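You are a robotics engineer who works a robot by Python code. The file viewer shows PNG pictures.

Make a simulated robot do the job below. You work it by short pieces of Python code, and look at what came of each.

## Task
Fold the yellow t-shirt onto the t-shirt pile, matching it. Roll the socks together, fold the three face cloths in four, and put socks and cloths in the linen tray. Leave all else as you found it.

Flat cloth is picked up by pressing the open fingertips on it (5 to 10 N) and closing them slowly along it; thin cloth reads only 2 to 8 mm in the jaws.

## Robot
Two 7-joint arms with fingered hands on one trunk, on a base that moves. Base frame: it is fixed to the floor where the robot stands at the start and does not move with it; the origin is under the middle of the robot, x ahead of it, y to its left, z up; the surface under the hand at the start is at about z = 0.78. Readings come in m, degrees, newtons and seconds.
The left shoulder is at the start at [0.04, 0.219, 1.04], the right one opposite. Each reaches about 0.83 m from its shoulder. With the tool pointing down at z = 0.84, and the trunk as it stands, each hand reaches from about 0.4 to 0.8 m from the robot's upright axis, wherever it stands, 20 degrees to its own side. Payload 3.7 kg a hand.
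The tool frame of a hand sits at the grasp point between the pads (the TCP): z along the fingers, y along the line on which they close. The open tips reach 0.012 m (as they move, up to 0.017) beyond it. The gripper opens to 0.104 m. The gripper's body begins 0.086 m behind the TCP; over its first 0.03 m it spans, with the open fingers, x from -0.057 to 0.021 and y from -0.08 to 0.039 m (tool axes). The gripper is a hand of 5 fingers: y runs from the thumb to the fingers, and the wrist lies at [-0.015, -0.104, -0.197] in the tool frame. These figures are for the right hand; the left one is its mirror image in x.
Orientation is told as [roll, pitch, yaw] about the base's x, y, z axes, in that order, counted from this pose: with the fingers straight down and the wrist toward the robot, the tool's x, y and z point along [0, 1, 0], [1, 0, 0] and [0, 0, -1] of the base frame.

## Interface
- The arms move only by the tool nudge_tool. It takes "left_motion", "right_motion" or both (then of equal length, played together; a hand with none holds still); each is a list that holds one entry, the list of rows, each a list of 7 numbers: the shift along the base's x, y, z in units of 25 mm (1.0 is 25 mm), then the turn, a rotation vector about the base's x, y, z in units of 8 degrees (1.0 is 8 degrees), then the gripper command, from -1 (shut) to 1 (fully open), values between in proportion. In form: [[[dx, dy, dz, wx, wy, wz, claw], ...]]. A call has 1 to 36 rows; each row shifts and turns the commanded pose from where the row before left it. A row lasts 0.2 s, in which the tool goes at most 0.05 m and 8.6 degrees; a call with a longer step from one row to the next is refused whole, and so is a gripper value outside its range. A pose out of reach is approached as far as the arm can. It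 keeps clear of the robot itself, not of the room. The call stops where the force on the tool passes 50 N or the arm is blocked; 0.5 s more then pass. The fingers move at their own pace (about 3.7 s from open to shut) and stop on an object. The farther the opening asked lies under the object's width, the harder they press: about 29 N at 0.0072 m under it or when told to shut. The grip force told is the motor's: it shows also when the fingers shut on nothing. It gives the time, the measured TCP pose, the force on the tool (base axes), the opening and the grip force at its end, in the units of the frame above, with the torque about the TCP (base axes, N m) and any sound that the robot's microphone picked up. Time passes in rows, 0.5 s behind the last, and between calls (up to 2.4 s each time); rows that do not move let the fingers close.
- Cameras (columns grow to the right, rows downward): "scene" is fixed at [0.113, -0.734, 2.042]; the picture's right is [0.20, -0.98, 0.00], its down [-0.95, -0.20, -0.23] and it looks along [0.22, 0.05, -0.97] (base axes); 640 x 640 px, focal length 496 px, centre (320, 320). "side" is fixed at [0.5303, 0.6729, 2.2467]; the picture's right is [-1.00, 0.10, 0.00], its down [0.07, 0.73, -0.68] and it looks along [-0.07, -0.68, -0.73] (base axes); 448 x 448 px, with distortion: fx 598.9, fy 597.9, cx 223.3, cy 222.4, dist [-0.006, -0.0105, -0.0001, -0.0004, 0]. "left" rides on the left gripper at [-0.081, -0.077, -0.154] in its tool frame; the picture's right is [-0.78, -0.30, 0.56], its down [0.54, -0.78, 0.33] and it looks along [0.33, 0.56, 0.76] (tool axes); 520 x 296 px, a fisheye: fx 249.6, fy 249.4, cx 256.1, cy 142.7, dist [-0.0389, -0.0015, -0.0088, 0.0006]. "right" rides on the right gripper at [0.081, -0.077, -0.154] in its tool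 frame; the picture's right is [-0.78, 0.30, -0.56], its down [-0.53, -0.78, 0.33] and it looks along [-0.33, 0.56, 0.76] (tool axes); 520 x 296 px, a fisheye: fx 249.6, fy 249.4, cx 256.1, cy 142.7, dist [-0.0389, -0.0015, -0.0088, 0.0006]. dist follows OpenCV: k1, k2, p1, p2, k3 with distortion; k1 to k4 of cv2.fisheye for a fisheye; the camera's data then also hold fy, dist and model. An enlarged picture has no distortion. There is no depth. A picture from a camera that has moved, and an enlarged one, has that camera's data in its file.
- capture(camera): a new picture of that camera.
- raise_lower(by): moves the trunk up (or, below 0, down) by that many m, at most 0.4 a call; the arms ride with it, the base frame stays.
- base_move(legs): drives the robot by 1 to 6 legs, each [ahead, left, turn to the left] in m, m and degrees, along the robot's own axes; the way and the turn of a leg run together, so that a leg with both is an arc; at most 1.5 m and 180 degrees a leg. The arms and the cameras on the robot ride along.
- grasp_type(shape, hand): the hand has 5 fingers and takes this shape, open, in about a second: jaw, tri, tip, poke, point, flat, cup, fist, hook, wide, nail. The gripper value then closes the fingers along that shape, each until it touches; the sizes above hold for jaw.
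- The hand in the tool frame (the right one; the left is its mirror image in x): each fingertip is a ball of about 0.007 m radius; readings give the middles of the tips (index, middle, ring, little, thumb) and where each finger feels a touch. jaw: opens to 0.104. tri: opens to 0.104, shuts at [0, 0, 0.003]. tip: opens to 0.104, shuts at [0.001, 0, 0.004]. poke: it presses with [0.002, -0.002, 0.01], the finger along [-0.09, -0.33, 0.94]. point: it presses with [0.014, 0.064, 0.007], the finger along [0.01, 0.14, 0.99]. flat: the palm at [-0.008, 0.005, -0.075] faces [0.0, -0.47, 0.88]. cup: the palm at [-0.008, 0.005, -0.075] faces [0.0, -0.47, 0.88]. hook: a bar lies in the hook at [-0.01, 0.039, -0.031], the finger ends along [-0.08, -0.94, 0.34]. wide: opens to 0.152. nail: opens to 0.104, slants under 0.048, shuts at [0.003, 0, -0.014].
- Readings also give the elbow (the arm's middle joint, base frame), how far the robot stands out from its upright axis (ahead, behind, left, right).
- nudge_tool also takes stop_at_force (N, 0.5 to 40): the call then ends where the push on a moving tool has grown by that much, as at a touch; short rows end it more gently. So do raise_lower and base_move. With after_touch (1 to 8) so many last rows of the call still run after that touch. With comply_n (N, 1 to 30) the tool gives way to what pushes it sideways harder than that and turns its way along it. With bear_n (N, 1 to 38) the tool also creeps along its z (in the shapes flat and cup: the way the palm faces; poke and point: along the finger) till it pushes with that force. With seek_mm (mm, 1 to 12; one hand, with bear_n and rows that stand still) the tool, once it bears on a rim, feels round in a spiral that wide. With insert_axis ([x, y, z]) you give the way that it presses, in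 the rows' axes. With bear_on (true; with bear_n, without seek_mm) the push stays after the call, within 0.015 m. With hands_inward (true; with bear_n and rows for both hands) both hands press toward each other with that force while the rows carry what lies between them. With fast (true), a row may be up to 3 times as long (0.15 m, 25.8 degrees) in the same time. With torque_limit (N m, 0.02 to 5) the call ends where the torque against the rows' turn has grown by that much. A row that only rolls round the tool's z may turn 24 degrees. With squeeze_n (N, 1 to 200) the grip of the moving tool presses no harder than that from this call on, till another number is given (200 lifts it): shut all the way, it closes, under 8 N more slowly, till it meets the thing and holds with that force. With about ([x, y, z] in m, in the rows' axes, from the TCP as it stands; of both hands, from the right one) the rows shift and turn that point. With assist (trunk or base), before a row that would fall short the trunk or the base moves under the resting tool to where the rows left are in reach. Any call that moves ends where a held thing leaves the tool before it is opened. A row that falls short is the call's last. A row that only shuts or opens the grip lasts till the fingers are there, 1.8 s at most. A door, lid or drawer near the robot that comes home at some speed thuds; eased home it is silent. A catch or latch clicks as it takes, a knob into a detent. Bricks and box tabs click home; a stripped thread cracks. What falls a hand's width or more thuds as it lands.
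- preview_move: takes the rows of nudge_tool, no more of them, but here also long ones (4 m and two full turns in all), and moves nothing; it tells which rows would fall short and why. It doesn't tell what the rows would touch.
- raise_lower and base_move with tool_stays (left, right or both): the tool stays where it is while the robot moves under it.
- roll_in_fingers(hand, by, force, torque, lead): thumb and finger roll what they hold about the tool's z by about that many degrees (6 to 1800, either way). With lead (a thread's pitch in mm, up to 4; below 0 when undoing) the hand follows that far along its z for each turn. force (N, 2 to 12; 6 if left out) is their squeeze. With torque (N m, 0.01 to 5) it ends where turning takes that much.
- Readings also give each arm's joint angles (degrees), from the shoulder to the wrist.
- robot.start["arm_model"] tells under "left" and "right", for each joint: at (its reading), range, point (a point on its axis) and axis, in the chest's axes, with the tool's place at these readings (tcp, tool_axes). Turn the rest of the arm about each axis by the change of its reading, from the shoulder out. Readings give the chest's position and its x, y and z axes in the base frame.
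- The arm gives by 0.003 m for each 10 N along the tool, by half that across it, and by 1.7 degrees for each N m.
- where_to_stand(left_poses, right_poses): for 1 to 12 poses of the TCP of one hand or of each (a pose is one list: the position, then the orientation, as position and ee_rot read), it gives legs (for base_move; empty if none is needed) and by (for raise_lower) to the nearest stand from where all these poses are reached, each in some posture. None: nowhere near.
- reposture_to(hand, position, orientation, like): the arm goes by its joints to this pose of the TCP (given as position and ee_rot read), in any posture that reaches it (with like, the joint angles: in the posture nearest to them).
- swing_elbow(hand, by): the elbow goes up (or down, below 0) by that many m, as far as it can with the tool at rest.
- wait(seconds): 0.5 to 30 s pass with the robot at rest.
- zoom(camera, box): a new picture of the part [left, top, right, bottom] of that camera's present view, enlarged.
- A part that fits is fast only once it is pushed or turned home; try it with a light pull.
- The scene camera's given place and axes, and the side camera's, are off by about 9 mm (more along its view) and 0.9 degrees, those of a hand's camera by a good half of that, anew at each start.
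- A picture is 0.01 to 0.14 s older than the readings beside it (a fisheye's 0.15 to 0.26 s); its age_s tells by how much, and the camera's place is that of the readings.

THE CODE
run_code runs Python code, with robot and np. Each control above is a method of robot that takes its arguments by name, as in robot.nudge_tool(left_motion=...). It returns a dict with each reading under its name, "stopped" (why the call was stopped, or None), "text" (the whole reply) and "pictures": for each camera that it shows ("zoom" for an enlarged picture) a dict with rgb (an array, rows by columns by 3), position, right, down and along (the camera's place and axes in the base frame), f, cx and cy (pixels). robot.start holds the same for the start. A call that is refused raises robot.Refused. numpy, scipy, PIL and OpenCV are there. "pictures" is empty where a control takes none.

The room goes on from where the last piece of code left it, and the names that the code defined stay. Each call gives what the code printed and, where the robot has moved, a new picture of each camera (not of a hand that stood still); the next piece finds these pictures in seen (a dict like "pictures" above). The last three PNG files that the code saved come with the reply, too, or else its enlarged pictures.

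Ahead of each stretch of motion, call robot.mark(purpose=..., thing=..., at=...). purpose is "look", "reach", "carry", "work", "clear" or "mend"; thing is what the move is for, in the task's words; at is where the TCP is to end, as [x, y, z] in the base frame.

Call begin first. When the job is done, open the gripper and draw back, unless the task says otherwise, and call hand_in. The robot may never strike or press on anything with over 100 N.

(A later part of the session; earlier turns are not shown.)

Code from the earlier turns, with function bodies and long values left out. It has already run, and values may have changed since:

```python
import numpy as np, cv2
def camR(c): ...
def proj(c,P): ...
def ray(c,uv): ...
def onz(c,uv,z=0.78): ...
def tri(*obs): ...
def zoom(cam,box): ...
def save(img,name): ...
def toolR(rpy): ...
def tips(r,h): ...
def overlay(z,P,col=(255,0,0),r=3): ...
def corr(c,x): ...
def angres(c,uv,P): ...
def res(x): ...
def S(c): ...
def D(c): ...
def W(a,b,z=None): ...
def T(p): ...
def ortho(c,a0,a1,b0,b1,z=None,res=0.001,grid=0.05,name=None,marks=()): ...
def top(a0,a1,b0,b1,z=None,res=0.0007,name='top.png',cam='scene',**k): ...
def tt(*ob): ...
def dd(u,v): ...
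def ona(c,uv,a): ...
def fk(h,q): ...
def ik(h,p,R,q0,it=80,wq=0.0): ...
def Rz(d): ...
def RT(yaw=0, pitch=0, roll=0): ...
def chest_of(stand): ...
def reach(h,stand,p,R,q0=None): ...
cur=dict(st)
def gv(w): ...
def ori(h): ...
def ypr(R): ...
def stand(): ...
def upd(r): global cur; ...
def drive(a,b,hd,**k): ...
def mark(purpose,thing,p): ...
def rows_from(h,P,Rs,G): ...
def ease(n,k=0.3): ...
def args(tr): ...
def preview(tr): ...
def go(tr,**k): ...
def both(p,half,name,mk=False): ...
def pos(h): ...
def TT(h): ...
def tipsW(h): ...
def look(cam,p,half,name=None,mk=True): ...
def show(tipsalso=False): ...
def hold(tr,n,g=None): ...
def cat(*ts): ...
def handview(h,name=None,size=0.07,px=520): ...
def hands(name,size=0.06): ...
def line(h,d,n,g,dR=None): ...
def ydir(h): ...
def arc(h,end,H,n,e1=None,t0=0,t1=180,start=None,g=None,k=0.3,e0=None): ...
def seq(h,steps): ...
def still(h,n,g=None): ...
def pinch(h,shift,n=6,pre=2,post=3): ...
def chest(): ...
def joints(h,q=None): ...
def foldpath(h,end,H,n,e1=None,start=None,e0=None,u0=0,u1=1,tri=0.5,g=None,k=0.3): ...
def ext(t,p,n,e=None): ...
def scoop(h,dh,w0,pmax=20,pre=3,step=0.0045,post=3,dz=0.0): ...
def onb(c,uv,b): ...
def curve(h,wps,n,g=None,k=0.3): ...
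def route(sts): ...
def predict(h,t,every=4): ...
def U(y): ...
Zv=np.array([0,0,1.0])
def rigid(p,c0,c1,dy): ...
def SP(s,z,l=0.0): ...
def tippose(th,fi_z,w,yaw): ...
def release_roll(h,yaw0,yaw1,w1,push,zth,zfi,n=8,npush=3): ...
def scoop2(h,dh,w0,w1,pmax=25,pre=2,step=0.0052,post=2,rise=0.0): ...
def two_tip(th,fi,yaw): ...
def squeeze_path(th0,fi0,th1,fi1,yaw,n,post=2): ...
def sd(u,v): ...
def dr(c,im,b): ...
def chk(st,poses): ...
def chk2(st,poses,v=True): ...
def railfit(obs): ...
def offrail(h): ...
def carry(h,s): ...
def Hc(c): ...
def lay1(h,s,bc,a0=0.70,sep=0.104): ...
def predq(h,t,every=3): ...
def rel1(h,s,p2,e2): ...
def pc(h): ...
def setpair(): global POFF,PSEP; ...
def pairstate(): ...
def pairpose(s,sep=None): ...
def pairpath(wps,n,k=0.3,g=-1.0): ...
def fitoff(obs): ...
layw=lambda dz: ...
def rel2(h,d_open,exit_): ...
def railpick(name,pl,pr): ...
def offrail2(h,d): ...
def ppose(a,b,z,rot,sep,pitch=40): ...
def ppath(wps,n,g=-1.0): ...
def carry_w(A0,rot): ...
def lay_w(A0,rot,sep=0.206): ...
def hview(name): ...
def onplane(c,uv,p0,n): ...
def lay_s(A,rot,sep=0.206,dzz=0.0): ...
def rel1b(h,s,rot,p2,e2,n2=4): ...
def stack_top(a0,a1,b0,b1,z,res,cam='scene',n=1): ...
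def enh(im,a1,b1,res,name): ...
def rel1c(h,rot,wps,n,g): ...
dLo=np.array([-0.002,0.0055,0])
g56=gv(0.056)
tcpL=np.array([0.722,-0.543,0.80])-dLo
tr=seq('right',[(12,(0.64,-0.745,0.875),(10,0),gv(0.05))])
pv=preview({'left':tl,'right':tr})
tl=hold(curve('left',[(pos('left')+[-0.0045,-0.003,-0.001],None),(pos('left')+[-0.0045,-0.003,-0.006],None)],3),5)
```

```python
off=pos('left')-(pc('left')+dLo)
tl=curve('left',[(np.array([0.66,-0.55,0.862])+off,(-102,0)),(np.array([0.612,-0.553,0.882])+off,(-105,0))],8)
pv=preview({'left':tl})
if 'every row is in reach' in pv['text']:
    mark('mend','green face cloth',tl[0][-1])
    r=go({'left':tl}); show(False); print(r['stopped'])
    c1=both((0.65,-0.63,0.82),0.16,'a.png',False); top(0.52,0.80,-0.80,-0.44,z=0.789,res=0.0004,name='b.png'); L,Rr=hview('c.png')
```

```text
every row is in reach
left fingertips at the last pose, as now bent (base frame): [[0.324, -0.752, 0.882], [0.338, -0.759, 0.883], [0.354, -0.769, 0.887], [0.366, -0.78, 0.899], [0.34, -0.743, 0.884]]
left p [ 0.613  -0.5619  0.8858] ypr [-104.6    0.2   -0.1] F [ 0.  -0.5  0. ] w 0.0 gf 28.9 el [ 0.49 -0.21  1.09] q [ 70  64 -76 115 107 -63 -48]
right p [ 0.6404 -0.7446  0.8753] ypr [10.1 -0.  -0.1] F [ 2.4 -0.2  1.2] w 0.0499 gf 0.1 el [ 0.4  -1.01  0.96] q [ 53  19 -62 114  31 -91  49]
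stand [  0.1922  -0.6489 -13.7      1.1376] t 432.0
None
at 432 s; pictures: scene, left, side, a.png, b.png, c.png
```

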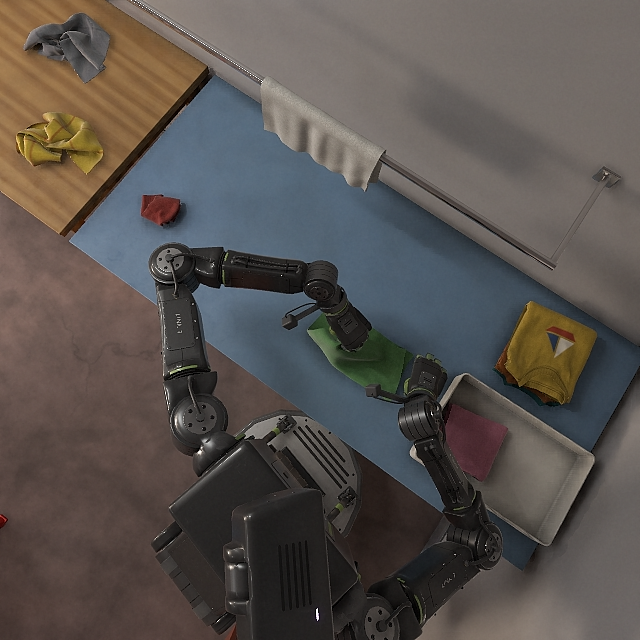

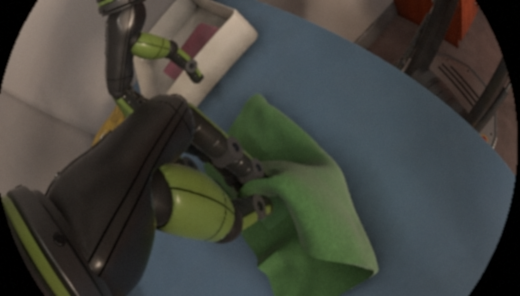

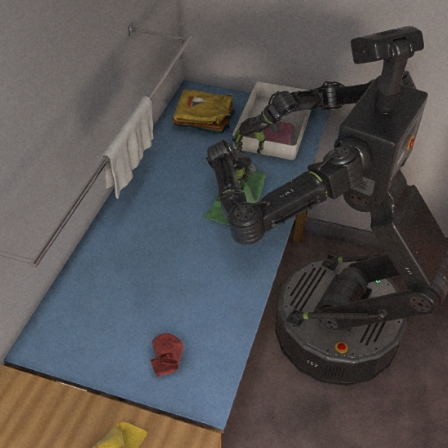

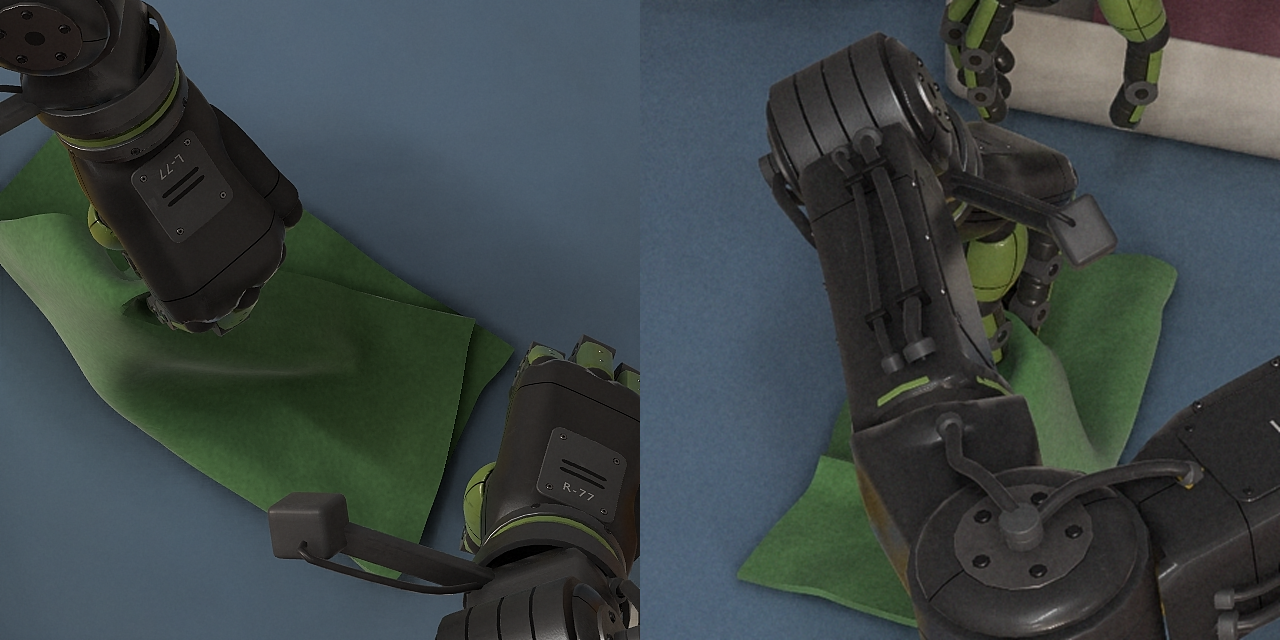

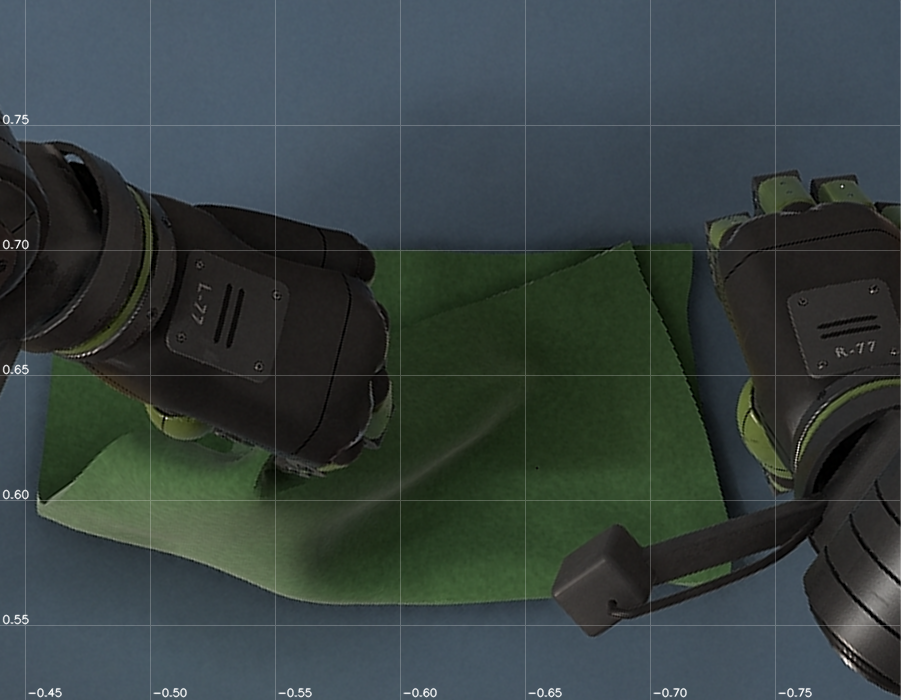

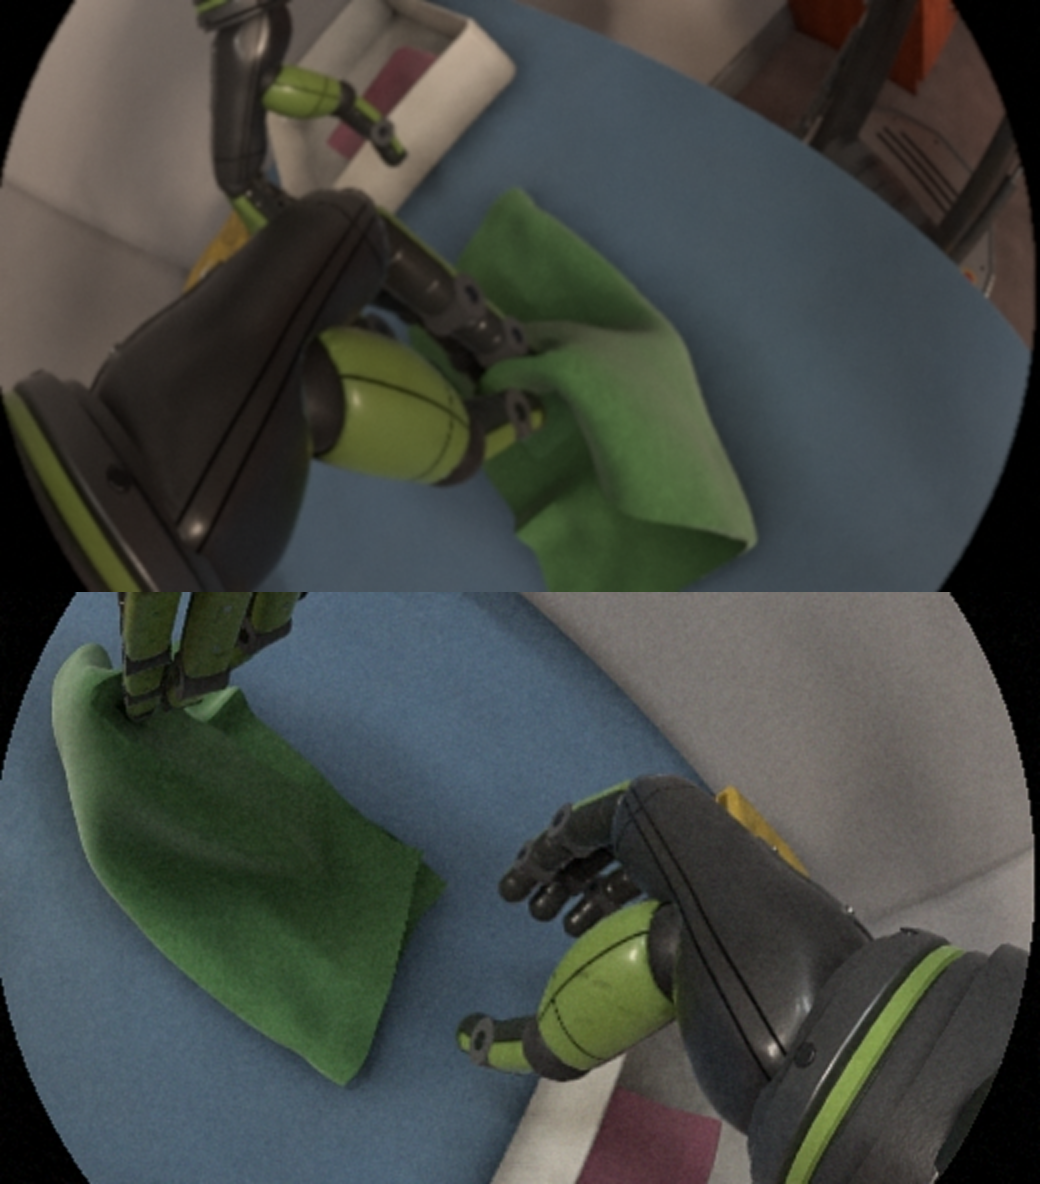

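```python
tl=curve('left',[(np.array([0.622,-0.542,0.858])+off,(-104,0)),(np.array([0.65,-0.53,0.826])+off,(-101,0)),(np.array([0.678,-0.522,0.808])+off,(-99,0))],9)
pv=preview({'left':tl})
if 'every row is in reach' in pv['text']:
    mark('mend','green face cloth',tl[0][-1])
    r=go({'left':tl}); show(False); print(r['stopped'])
    c1=both((0.65,-0.6,0.80),0.16,'a.png',False); top(0.52,0.80,-0.80,-0.42,z=0.789,res=0.0004,name='b.png'); L,Rr=hview('c.png')
```

```text
every row is in reach
left fingertips at the last pose, as now bent (base frame): [[0.397, -0.75, 0.808], [0.412, -0.756, 0.809], [0.429, -0.764, 0.813], [0.442, -0.774, 0.825], [0.412, -0.74, 0.81]]
left p [ 0.6796 -0.5304  0.812 ] ypr [-99.5  -0.3   0. ] F [ 0.1 -0.6  0.1] w 0.0 gf 29.0 el [ 0.5  -0.22  1.06] q [ 63  61 -76  97 108 -60 -61]
right p [ 0.6404 -0.7446  0.8754] ypr [10.1 -0.  -0.1] F [ 2.3 -0.2  1.2] w 0.0499 gf 0.1 el [ 0.4  -1.01  0.96] q [ 53  19 -62 114  31 -91  49]
stand [  0.1922  -0.6488 -13.7      1.1376] t 434.2
None
at 434 s; pictures: scene, left, side, a.png, b.png, c.png
```

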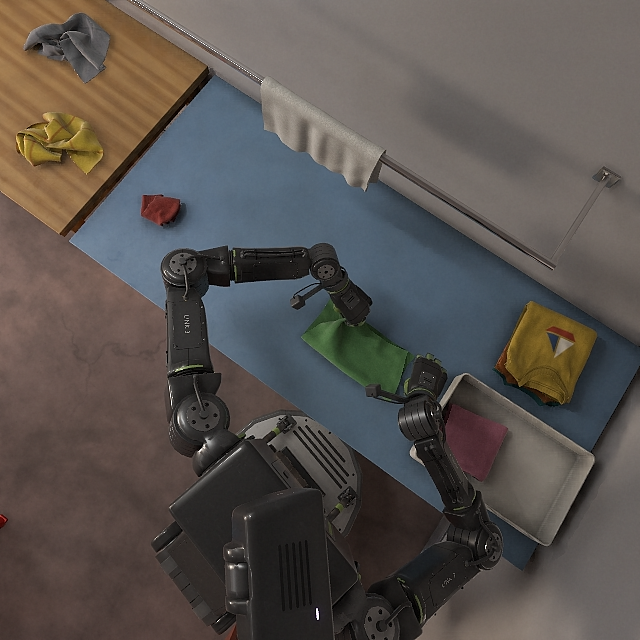

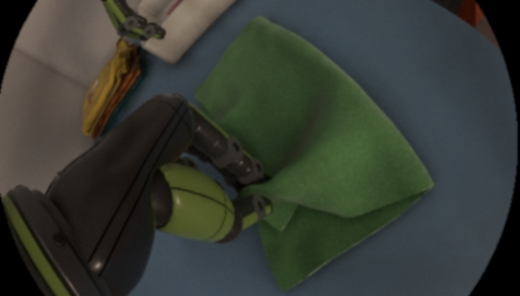

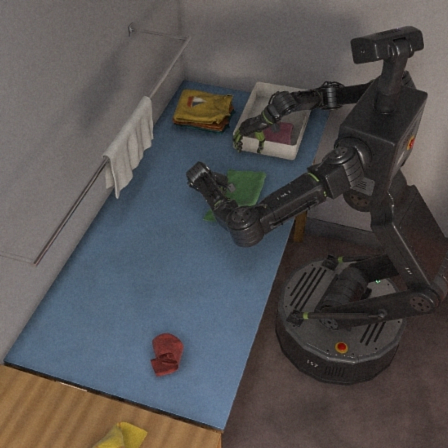

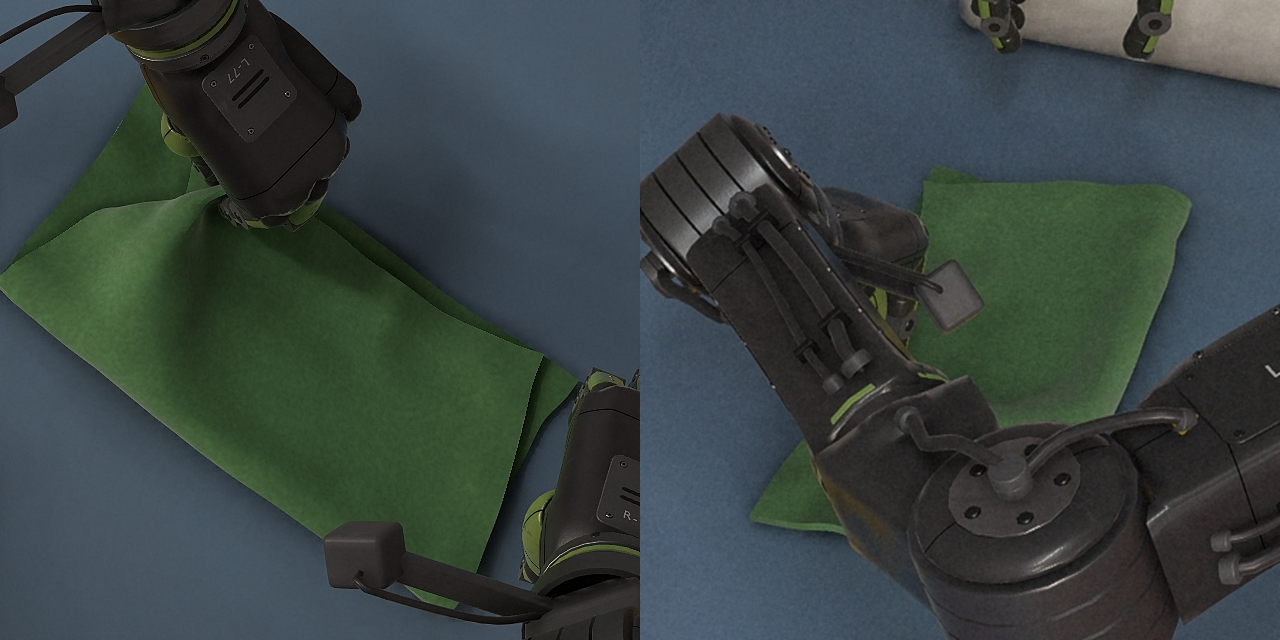

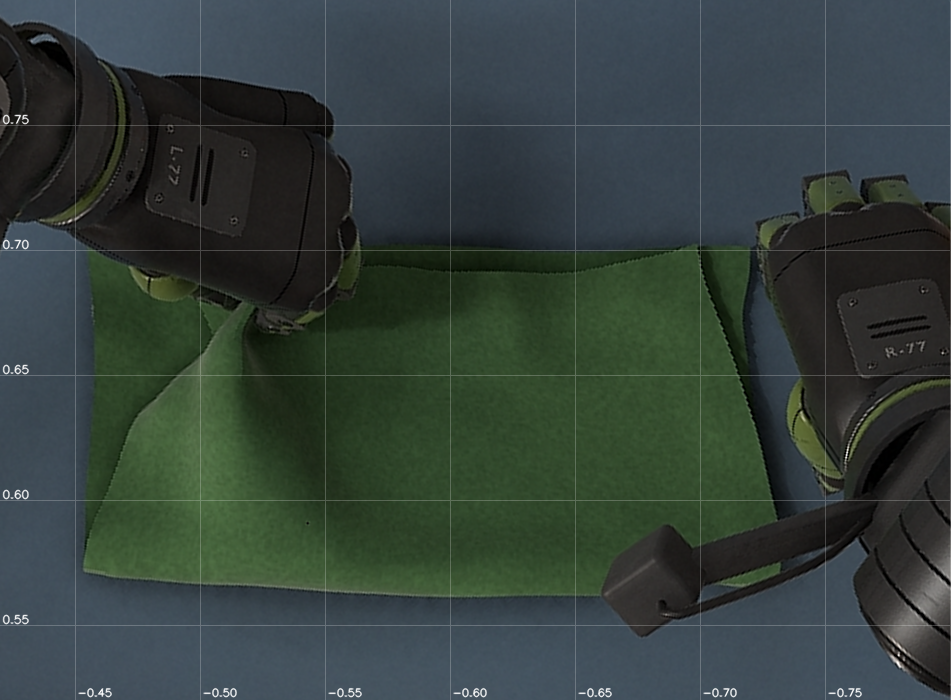

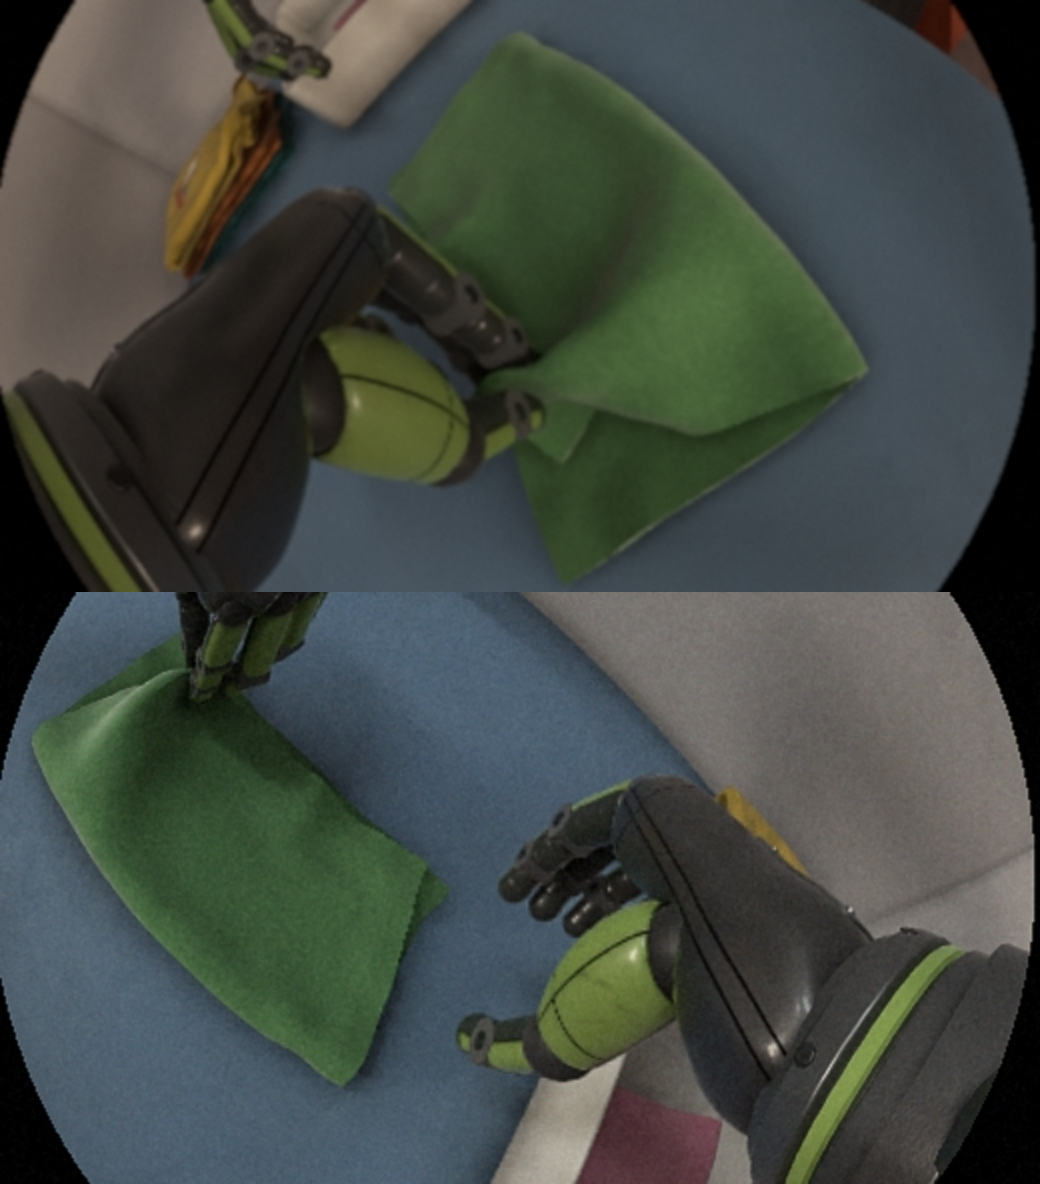

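```python
p=pos('left')+[0.005,0,-0.014]; yv=ydir('left')
t=curve('left',[(p,(-96,0))],4); R=t[1][-1]; yv=R[:,1]
r=go({'left':hold(t,3)},bear_n=3); show(False)
p=pos('left'); n=10; s=np.r_[np.arange(1,n+1)/n,1]
r=go({'left':(p-np.outer(s*0.027,yv),[ori('left')]*len(s),[gv(0.054)]*len(s))},bear_n=3); show(True)
r=go({'left':curve('left',[(pos('left')+[0,0.002,0.045],None)],4)}); show(False)
c1=both((0.65,-0.6,0.80),0.16,'a.png',False); top(0.52,0.80,-0.80,-0.42,z=0.789,res=0.0004,name='b.png'); L,Rr=hview('c.png')
```

```text
left p [ 0.6843 -0.531   0.7956] ypr [-95.8   0.3  -0.1] F [-0.5 -0.6  2.6] w 0.0 gf 29.5 el [ 0.49 -0.22  1.06] q [ 60  60 -77  96 107 -56 -60]
right p [ 0.6403 -0.7446  0.8754] ypr [10.1 -0.  -0.1] F [ 2.4 -0.2  1.1] w 0.0499 gf 0.1 el [ 0.4  -1.01  0.96] q [ 53  19 -62 114  31 -91  49]
stand [  0.1922  -0.6488 -13.7      1.1376] t 435.9
left p [ 0.6871 -0.5032  0.7955] ypr [-95.8   0.3   0. ] F [ 0.4 -0.9  2.1] w 0.0178 gf 0.8 el [ 0.48 -0.21  1.06] q [ 59  63 -75  94 109 -58 -65]
   tips [[-0.0055, 0.014, 0.004], [0.0107, 0.0177, 0.0036], [0.0267, 0.0111, 0.001], [0.0428, 0.0134, -0.0114], [0.0002, -0.0166, 0.003]]
right p [ 0.6404 -0.7446  0.8754] ypr [10.1 -0.  -0.1] F [ 2.4 -0.2  1.1] w 0.0499 gf 0.1 el [ 0.4  -1.01  0.96] q [ 53  19 -62 114  31 -91  49]
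   tips [[0.0059, 0.0324, 0.0036], [-0.0102, 0.032, 0.0044], [-0.028, 0.0322, 0.0], [-0.0422, 0.0341, -0.0114], [0.0001, -0.0332, 0.0027]]
stand [  0.1922  -0.6489 -13.7      1.1376] t 438.5
left p [ 0.6873 -0.501   0.8404] ypr [-95.7   0.3  -0. ] F [ 0.1 -0.5 -0.1] w 0.0147 gf 0.8 el [ 0.48 -0.2   1.08] q [ 63  66 -73  98 110 -62 -61]
right p [ 0.6404 -0.7446  0.8754] ypr [10.1 -0.  -0.1] F [ 2.4 -0.   1.2] w 0.0499 gf 0.2 el [ 0.4  -1.01  0.96] q [ 53  19 -62 114  31 -91  49]
stand [  0.1922  -0.6488 -13.7      1.1376] t 439.8
at 441 s; pictures: scene, left, side, a.png, b.png, c.png
```

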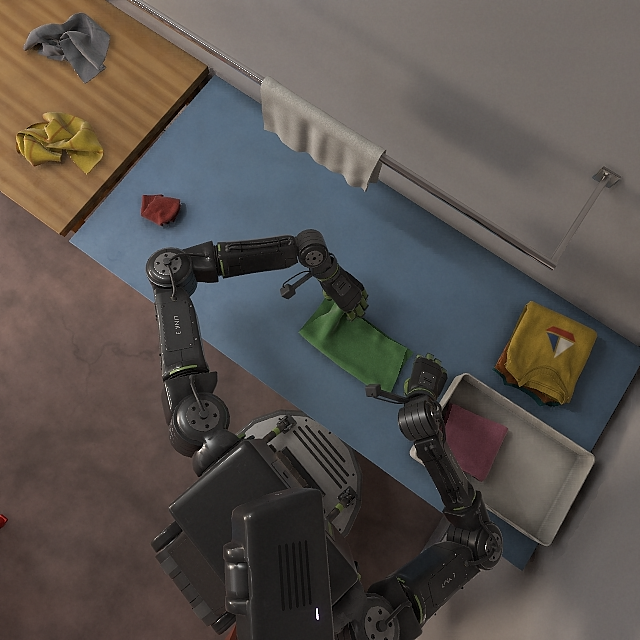

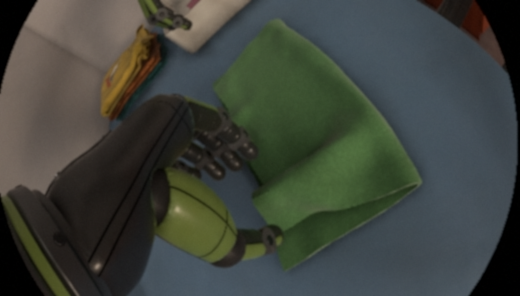

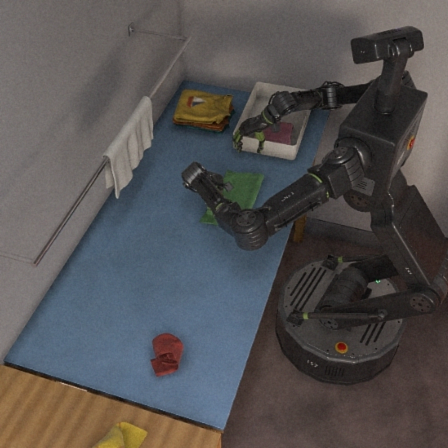

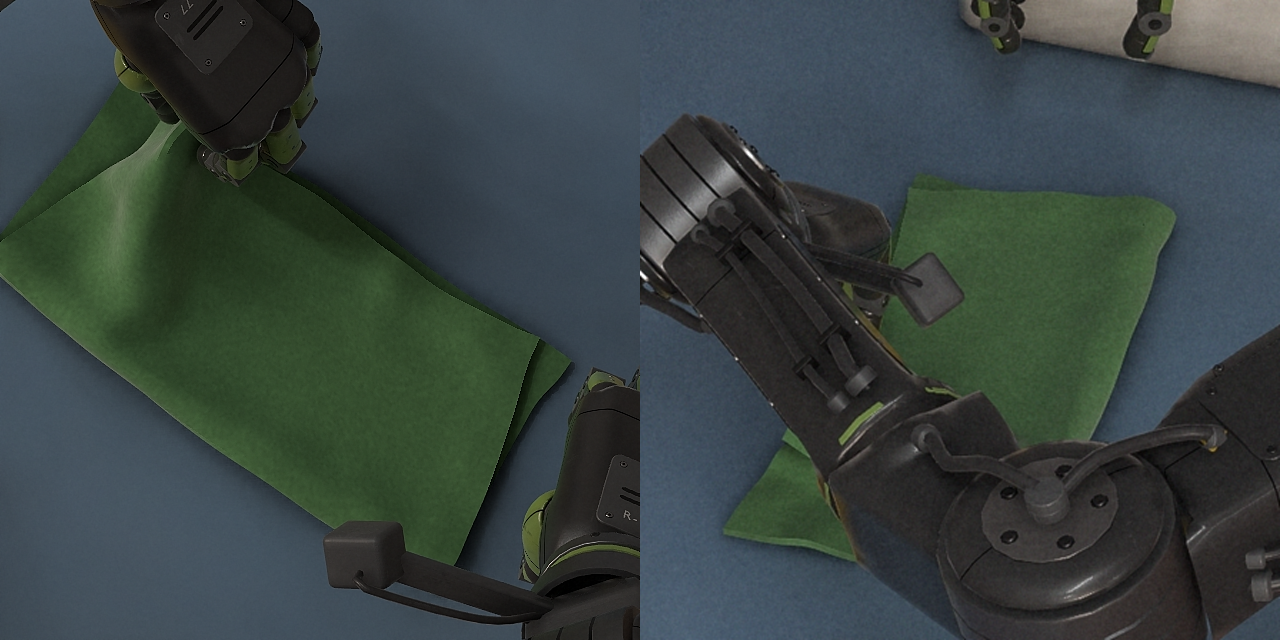

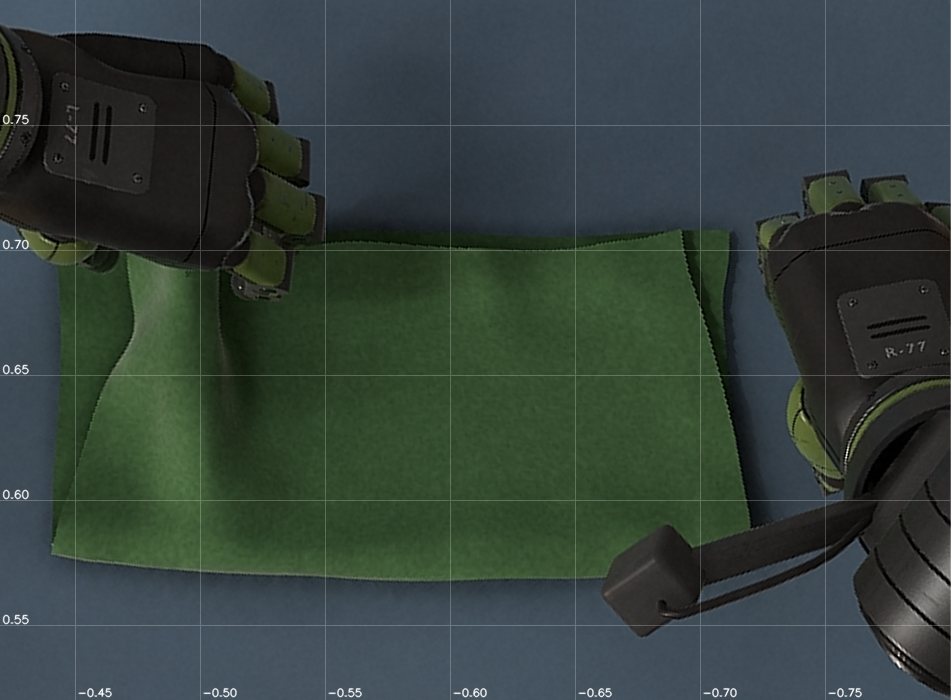

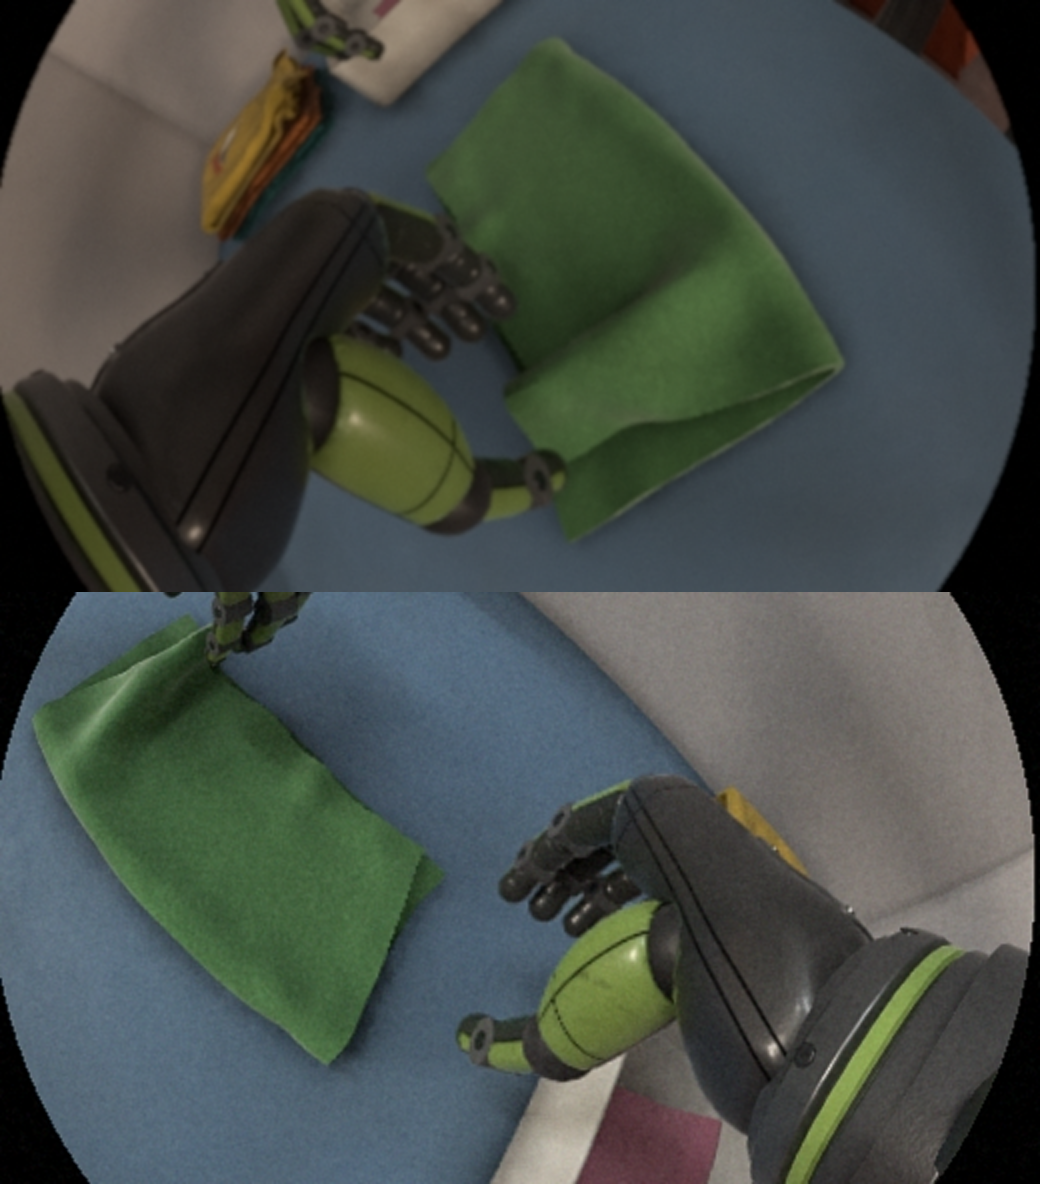

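```python
g68=gv(0.068); dRo=np.array([-0.006,0.008,0])
NL=np.array([0.587,-0.579,0.806])-dLo; NR=np.array([0.679,-0.566,0.806])-dRo
tl=curve('left',[((0.62,-0.515,0.852),(-93,0)),((NL[0]+0.002,NL[1]+0.02,0.84),(-90,0)),(NL,(-90,0))],14,g=g68)
tr=curve('right',[((0.68,-0.68,0.87),(60,0)),((NR[0],NR[1]-0.03,0.84),(88,0)),(NR,(90,0))],14,g=g68)
pv=preview({'left':tl,'right':tr}); predq('left',tl,5); predq('right',tr,4)
if 'every row is in reach' in pv['text']:
    mark('reach','green face cloth',NR)
    r=go({'left':tl,'right':tr}); show(True); print(r['stopped'])
    c1=both((0.635,-0.575,0.80),0.11,'a.png',True); hands('b.png')
```

```text
Traceback (most recent call last):
  File "code132", line 5, in <module>
    pv=preview({'left':tl,'right':tr}); predq('left',tl,5); predq('right',tr,4)
  File "code12", line 56, in preview
    r=robot.preview_move(**args(tr)); print(r['text']); return r
                           ~~~~^^^^
  File "code12", line 52, in args
    assert np.linalg.norm(a[:,:3],axis=1).max()<=2.0 and np.linalg.norm(a[:,3:6],axis=1).max()<=1.07,(h,np.linalg.norm(a[:,:3],axis=1).max(),np.linalg.norm(a[:,3:6],axis=1).max())
           ^^^^^^^^^^^^^^^^^^^^^^^^^^^^^^^^^^^^^^^^^^^^^^^^^^^^^^^^^^^^^^^^^^^^^^^^^^^^^^^^^^^^^^^^^
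AssertionError: ('right', np.float64(0.9300678899755493), np.float64(1.0858712783791924))
at 441 s; pictures: none, as the robot has not moved
```

```python
tl=curve('left',[((0.62,-0.515,0.852),(-93,0)),((NL[0]+0.002,NL[1]+0.02,0.84),(-90,0)),(NL,(-90,0))],16,g=g68)
tr=curve('right',[((0.68,-0.68,0.87),(60,0)),((NR[0],NR[1]-0.03,0.84),(88,0)),(NR,(90,0))],16,g=g68)
pv=preview({'left':tl,'right':tr}); predq('left',tl,5); predq('right',tr,4)
if 'every row is in reach' in pv['text']:
    mark('reach','green face cloth',NR)
    r=go({'left':tl,'right':tr}); show(True); print(r['stopped'])
    c1=both((0.635,-0.575,0.80),0.11,'a.png',True); hands('b.png')
```

```text
every row is in reach
left fingertips at the last pose, as now bent (base frame): [[0.282, -0.792, 0.803], [0.298, -0.799, 0.803], [0.313, -0.807, 0.806], [0.326, -0.813, 0.819], [0.315, -0.731, 0.804]]
right fingertips at the last pose, as now bent (base frame): [[0.401, -0.76, 0.803], [0.417, -0.767, 0.803], [0.432, -0.773, 0.807], [0.447, -0.778, 0.819], [0.381, -0.822, 0.804]]
l 4 [ 0.639 -0.508  0.851] [ 62.  71. -74. 111. 106. -58. -51.] [ 0.47 -0.19  1.08] 0.000
l 9 [ 0.596 -0.548  0.846] [ 61.  70. -76. 122.  94. -51. -33.] [ 0.47 -0.19  1.08] 0.000
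l 14 [ 0.589 -0.583  0.81 ] [ 58.  63. -79. 121.  84. -48. -26.] [ 0.49 -0.21  1.05] 0.000
l 15 [ 0.589 -0.584  0.806] [ 58.  63. -80. 120.  83. -47. -25.] [ 0.49 -0.21  1.05] 0.000
r 3 [ 0.66  -0.728  0.875] [ 56.  20. -62. 106.  43. -79.  29.] [ 0.42 -1.02  0.97] 0.000
r 7 [ 0.679 -0.686  0.871] [ 61.  14. -63.  91.  64. -70.  -5.] [ 0.45 -0.99  0.99] 0.000
r 11 [ 0.685 -0.622  0.85 ] [ 64.   0. -65.  68.  80. -72. -41.] [ 0.47 -0.92  1.  ] 0.000
r 15 [ 0.685 -0.574  0.806] [ 62.  -9. -68.  55.  80. -69. -51.] [ 0.48 -0.87  1.  ] 0.000
left p [ 0.5889 -0.5839  0.8055] ypr [-90.2  -0.3   0. ] F [ 0.2 -0.4  0. ] w 0.066 gf 0.1 el [ 0.48 -0.21  1.06] q [ 58  63 -80 121  84 -47 -26]
   tips [[-0.005, 0.0411, 0.0036], [0.0114, 0.0412, 0.0038], [0.028, 0.0405, 0.0008], [0.0429, 0.0425, -0.0131], [0.0, -0.0413, 0.003]]
right p [ 0.685  -0.5741  0.8058] ypr [89.7  0.   0.4] F [-0.4 -0.1  0.3] w 0.0695 gf 0.1 el [ 0.48 -0.88  1.02] q [ 68  -8 -79  54  91 -62 -50]
   tips [[0.0065, 0.0408, 0.0044], [-0.0115, 0.0409, 0.0041], [-0.0281, 0.0409, -0.0005], [-0.0426, 0.0397, -0.0121], [-0.0002, -0.0414, 0.0026]]
stand [  0.1922  -0.6488 -13.7      1.1374] t 444.3
None
at 444 s; pictures: scene, right, left, side, a.png, b.png
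```

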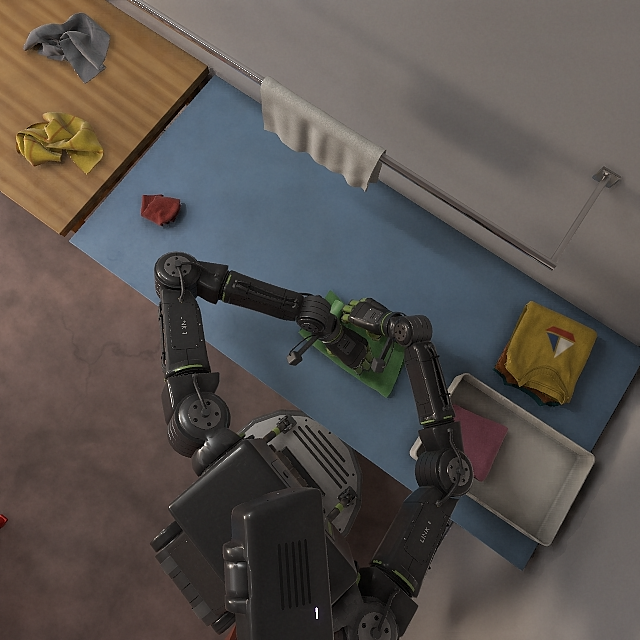

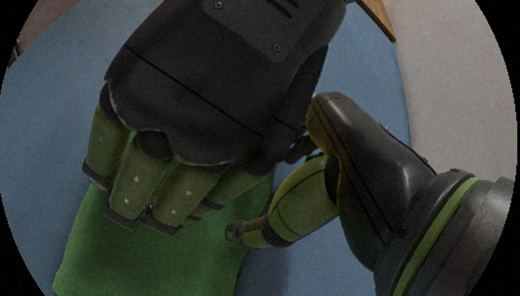

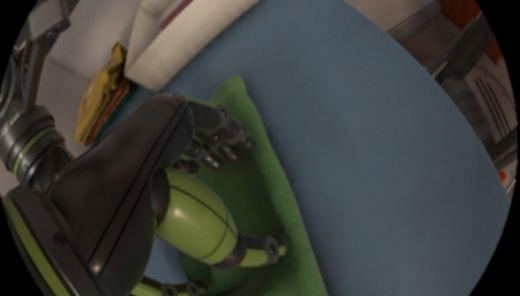

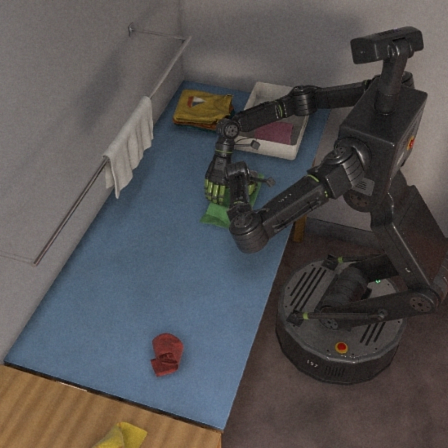

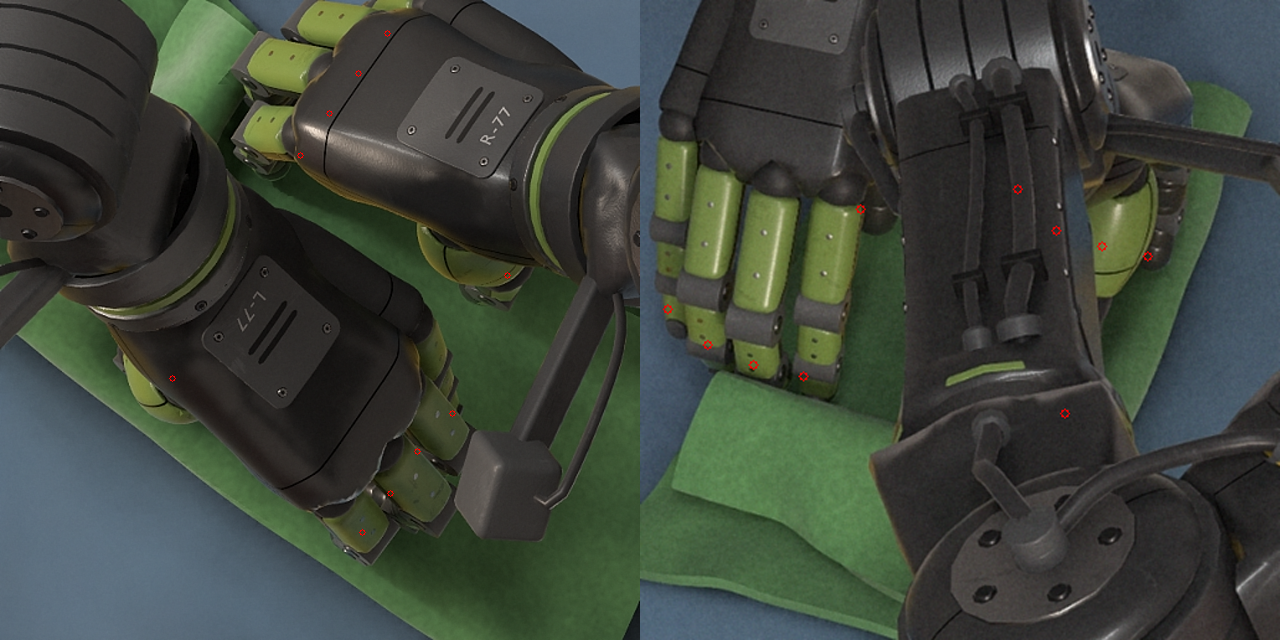

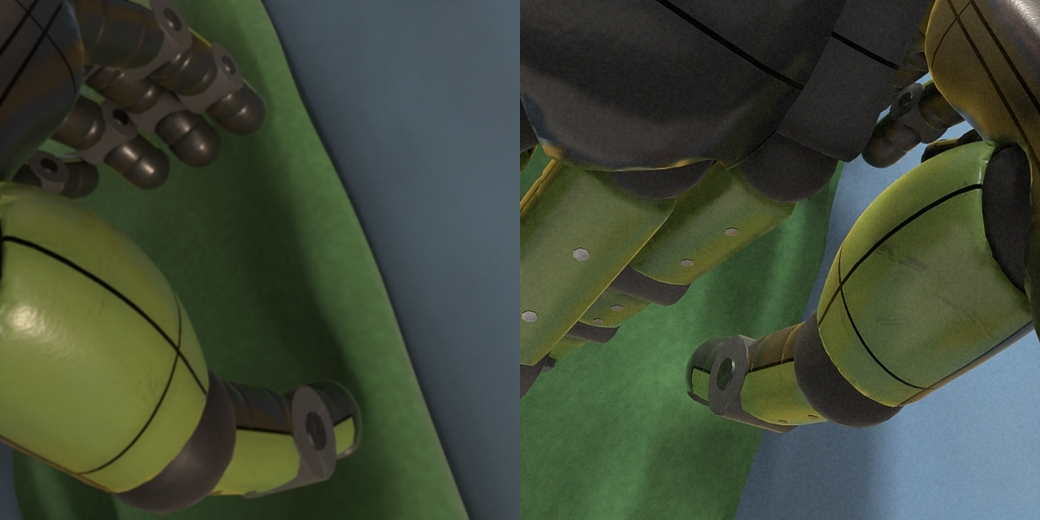

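```python
def centrepinch(name,da=0.0):
    mark('work',name,pos('right')+[0,0,0.15])
    r=go({h:hold(curve(h,[(pos(h)+[da,0,-0.002],None),(pos(h)+[da,0,-0.007],None)],3),5) for h in('left','right')},bear_n=7); show(False)
    if min(cur['left_force'][2],cur['right_force'][2])<3.5: return False
    r=go({'left':pinch('left',0,13,1,3),'right':pinch('right',0,13,1,3)},bear_n=7); show(True)
    return True
bl0,br0=pos('left')[1],pos('right')[1]
if centrepinch('green face cloth',-0.004):
    print(pc('left')-pos('left'),pc('right')-pos('right'))
    tl=curve('left',[(pos('left')+[0,bl0-pc('left')[1],0.04],None)],4); tr=curve('right',[(pos('right')+[0,br0-pc('right')[1],0.04],None)],4)
    r=go({'left':tl,'right':tr}); show(False)
c1=both((0.635,-0.575,0.81),0.14,'a.png',False); hands('b.png',0.12)
```

```text
left p [ 0.5849 -0.5852  0.7939] ypr [-90.2  -0.2   0.2] F [1.  0.2 6.5] w 0.0561 gf 2.3 el [ 0.48 -0.21  1.05] q [ 57  63 -80 120  82 -46 -26]
right p [ 0.681  -0.574   0.7943] ypr [89.7  0.4  0.2] F [-0.2 -1.6  7.8] w 0.0684 gf 0.1 el [ 0.47 -0.88  1.01] q [ 66  -8 -79  54  91 -61 -51]
stand [  0.1922  -0.6489 -13.7      1.1373] t 446.4
left p [ 0.5856 -0.5854  0.7944] ypr [-90.2  -0.1   0.3] F [ 1.3 -0.7  6.1] w 0.0066 gf 29.0 el [ 0.48 -0.21  1.05] q [ 57  63 -80 120  82 -46 -26]
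   tips [[-0.0144, 0.0102, 0.0048], [0.01, 0.0125, 0.0052], [0.0271, 0.0067, 0.0006], [0.043, 0.006, -0.012], [-0.002, -0.0068, 0.001]]
right p [ 0.6807 -0.5736  0.7951] ypr [89.9  0.1  0.1] F [-1.8 -0.3  8. ] w 0.0 gf 28.5 el [ 0.47 -0.88  1.02] q [ 66  -8 -79  54  90 -62 -51]
   tips [[0.0054, 0.0054, 0.0047], [-0.0117, 0.006, 0.0038], [-0.0271, 0.0009, 0.0006], [-0.0433, 0.0023, -0.0124], [0.0002, -0.014, 0.0029]]
stand [  0.1922  -0.6489 -13.7      1.1374] t 453.1
[-0.0021 -0.0023 -0.003 ] [ 0.0015 -0.0041 -0.0036]
left p [ 0.5851 -0.5804  0.8307] ypr [-90.1  -0.3   0. ] F [ 1.6 -1.  -0.4] w 0.0064 gf 28.8 el [ 0.48 -0.2   1.07] q [ 60  65 -78 124  86 -50 -24]
right p [ 0.6808 -0.5708  0.8316] ypr [89.8 -0.   0.1] F [-1.7  0.4  0.1] w 0.0 gf 28.8 el [ 0.48 -0.89  1.05] q [ 74  -7 -85  58  98 -60 -47]
stand [  0.1922  -0.6488 -13.7      1.1377] t 454.3
at 454 s; pictures: scene, right, left, side, a.png, b.png
```

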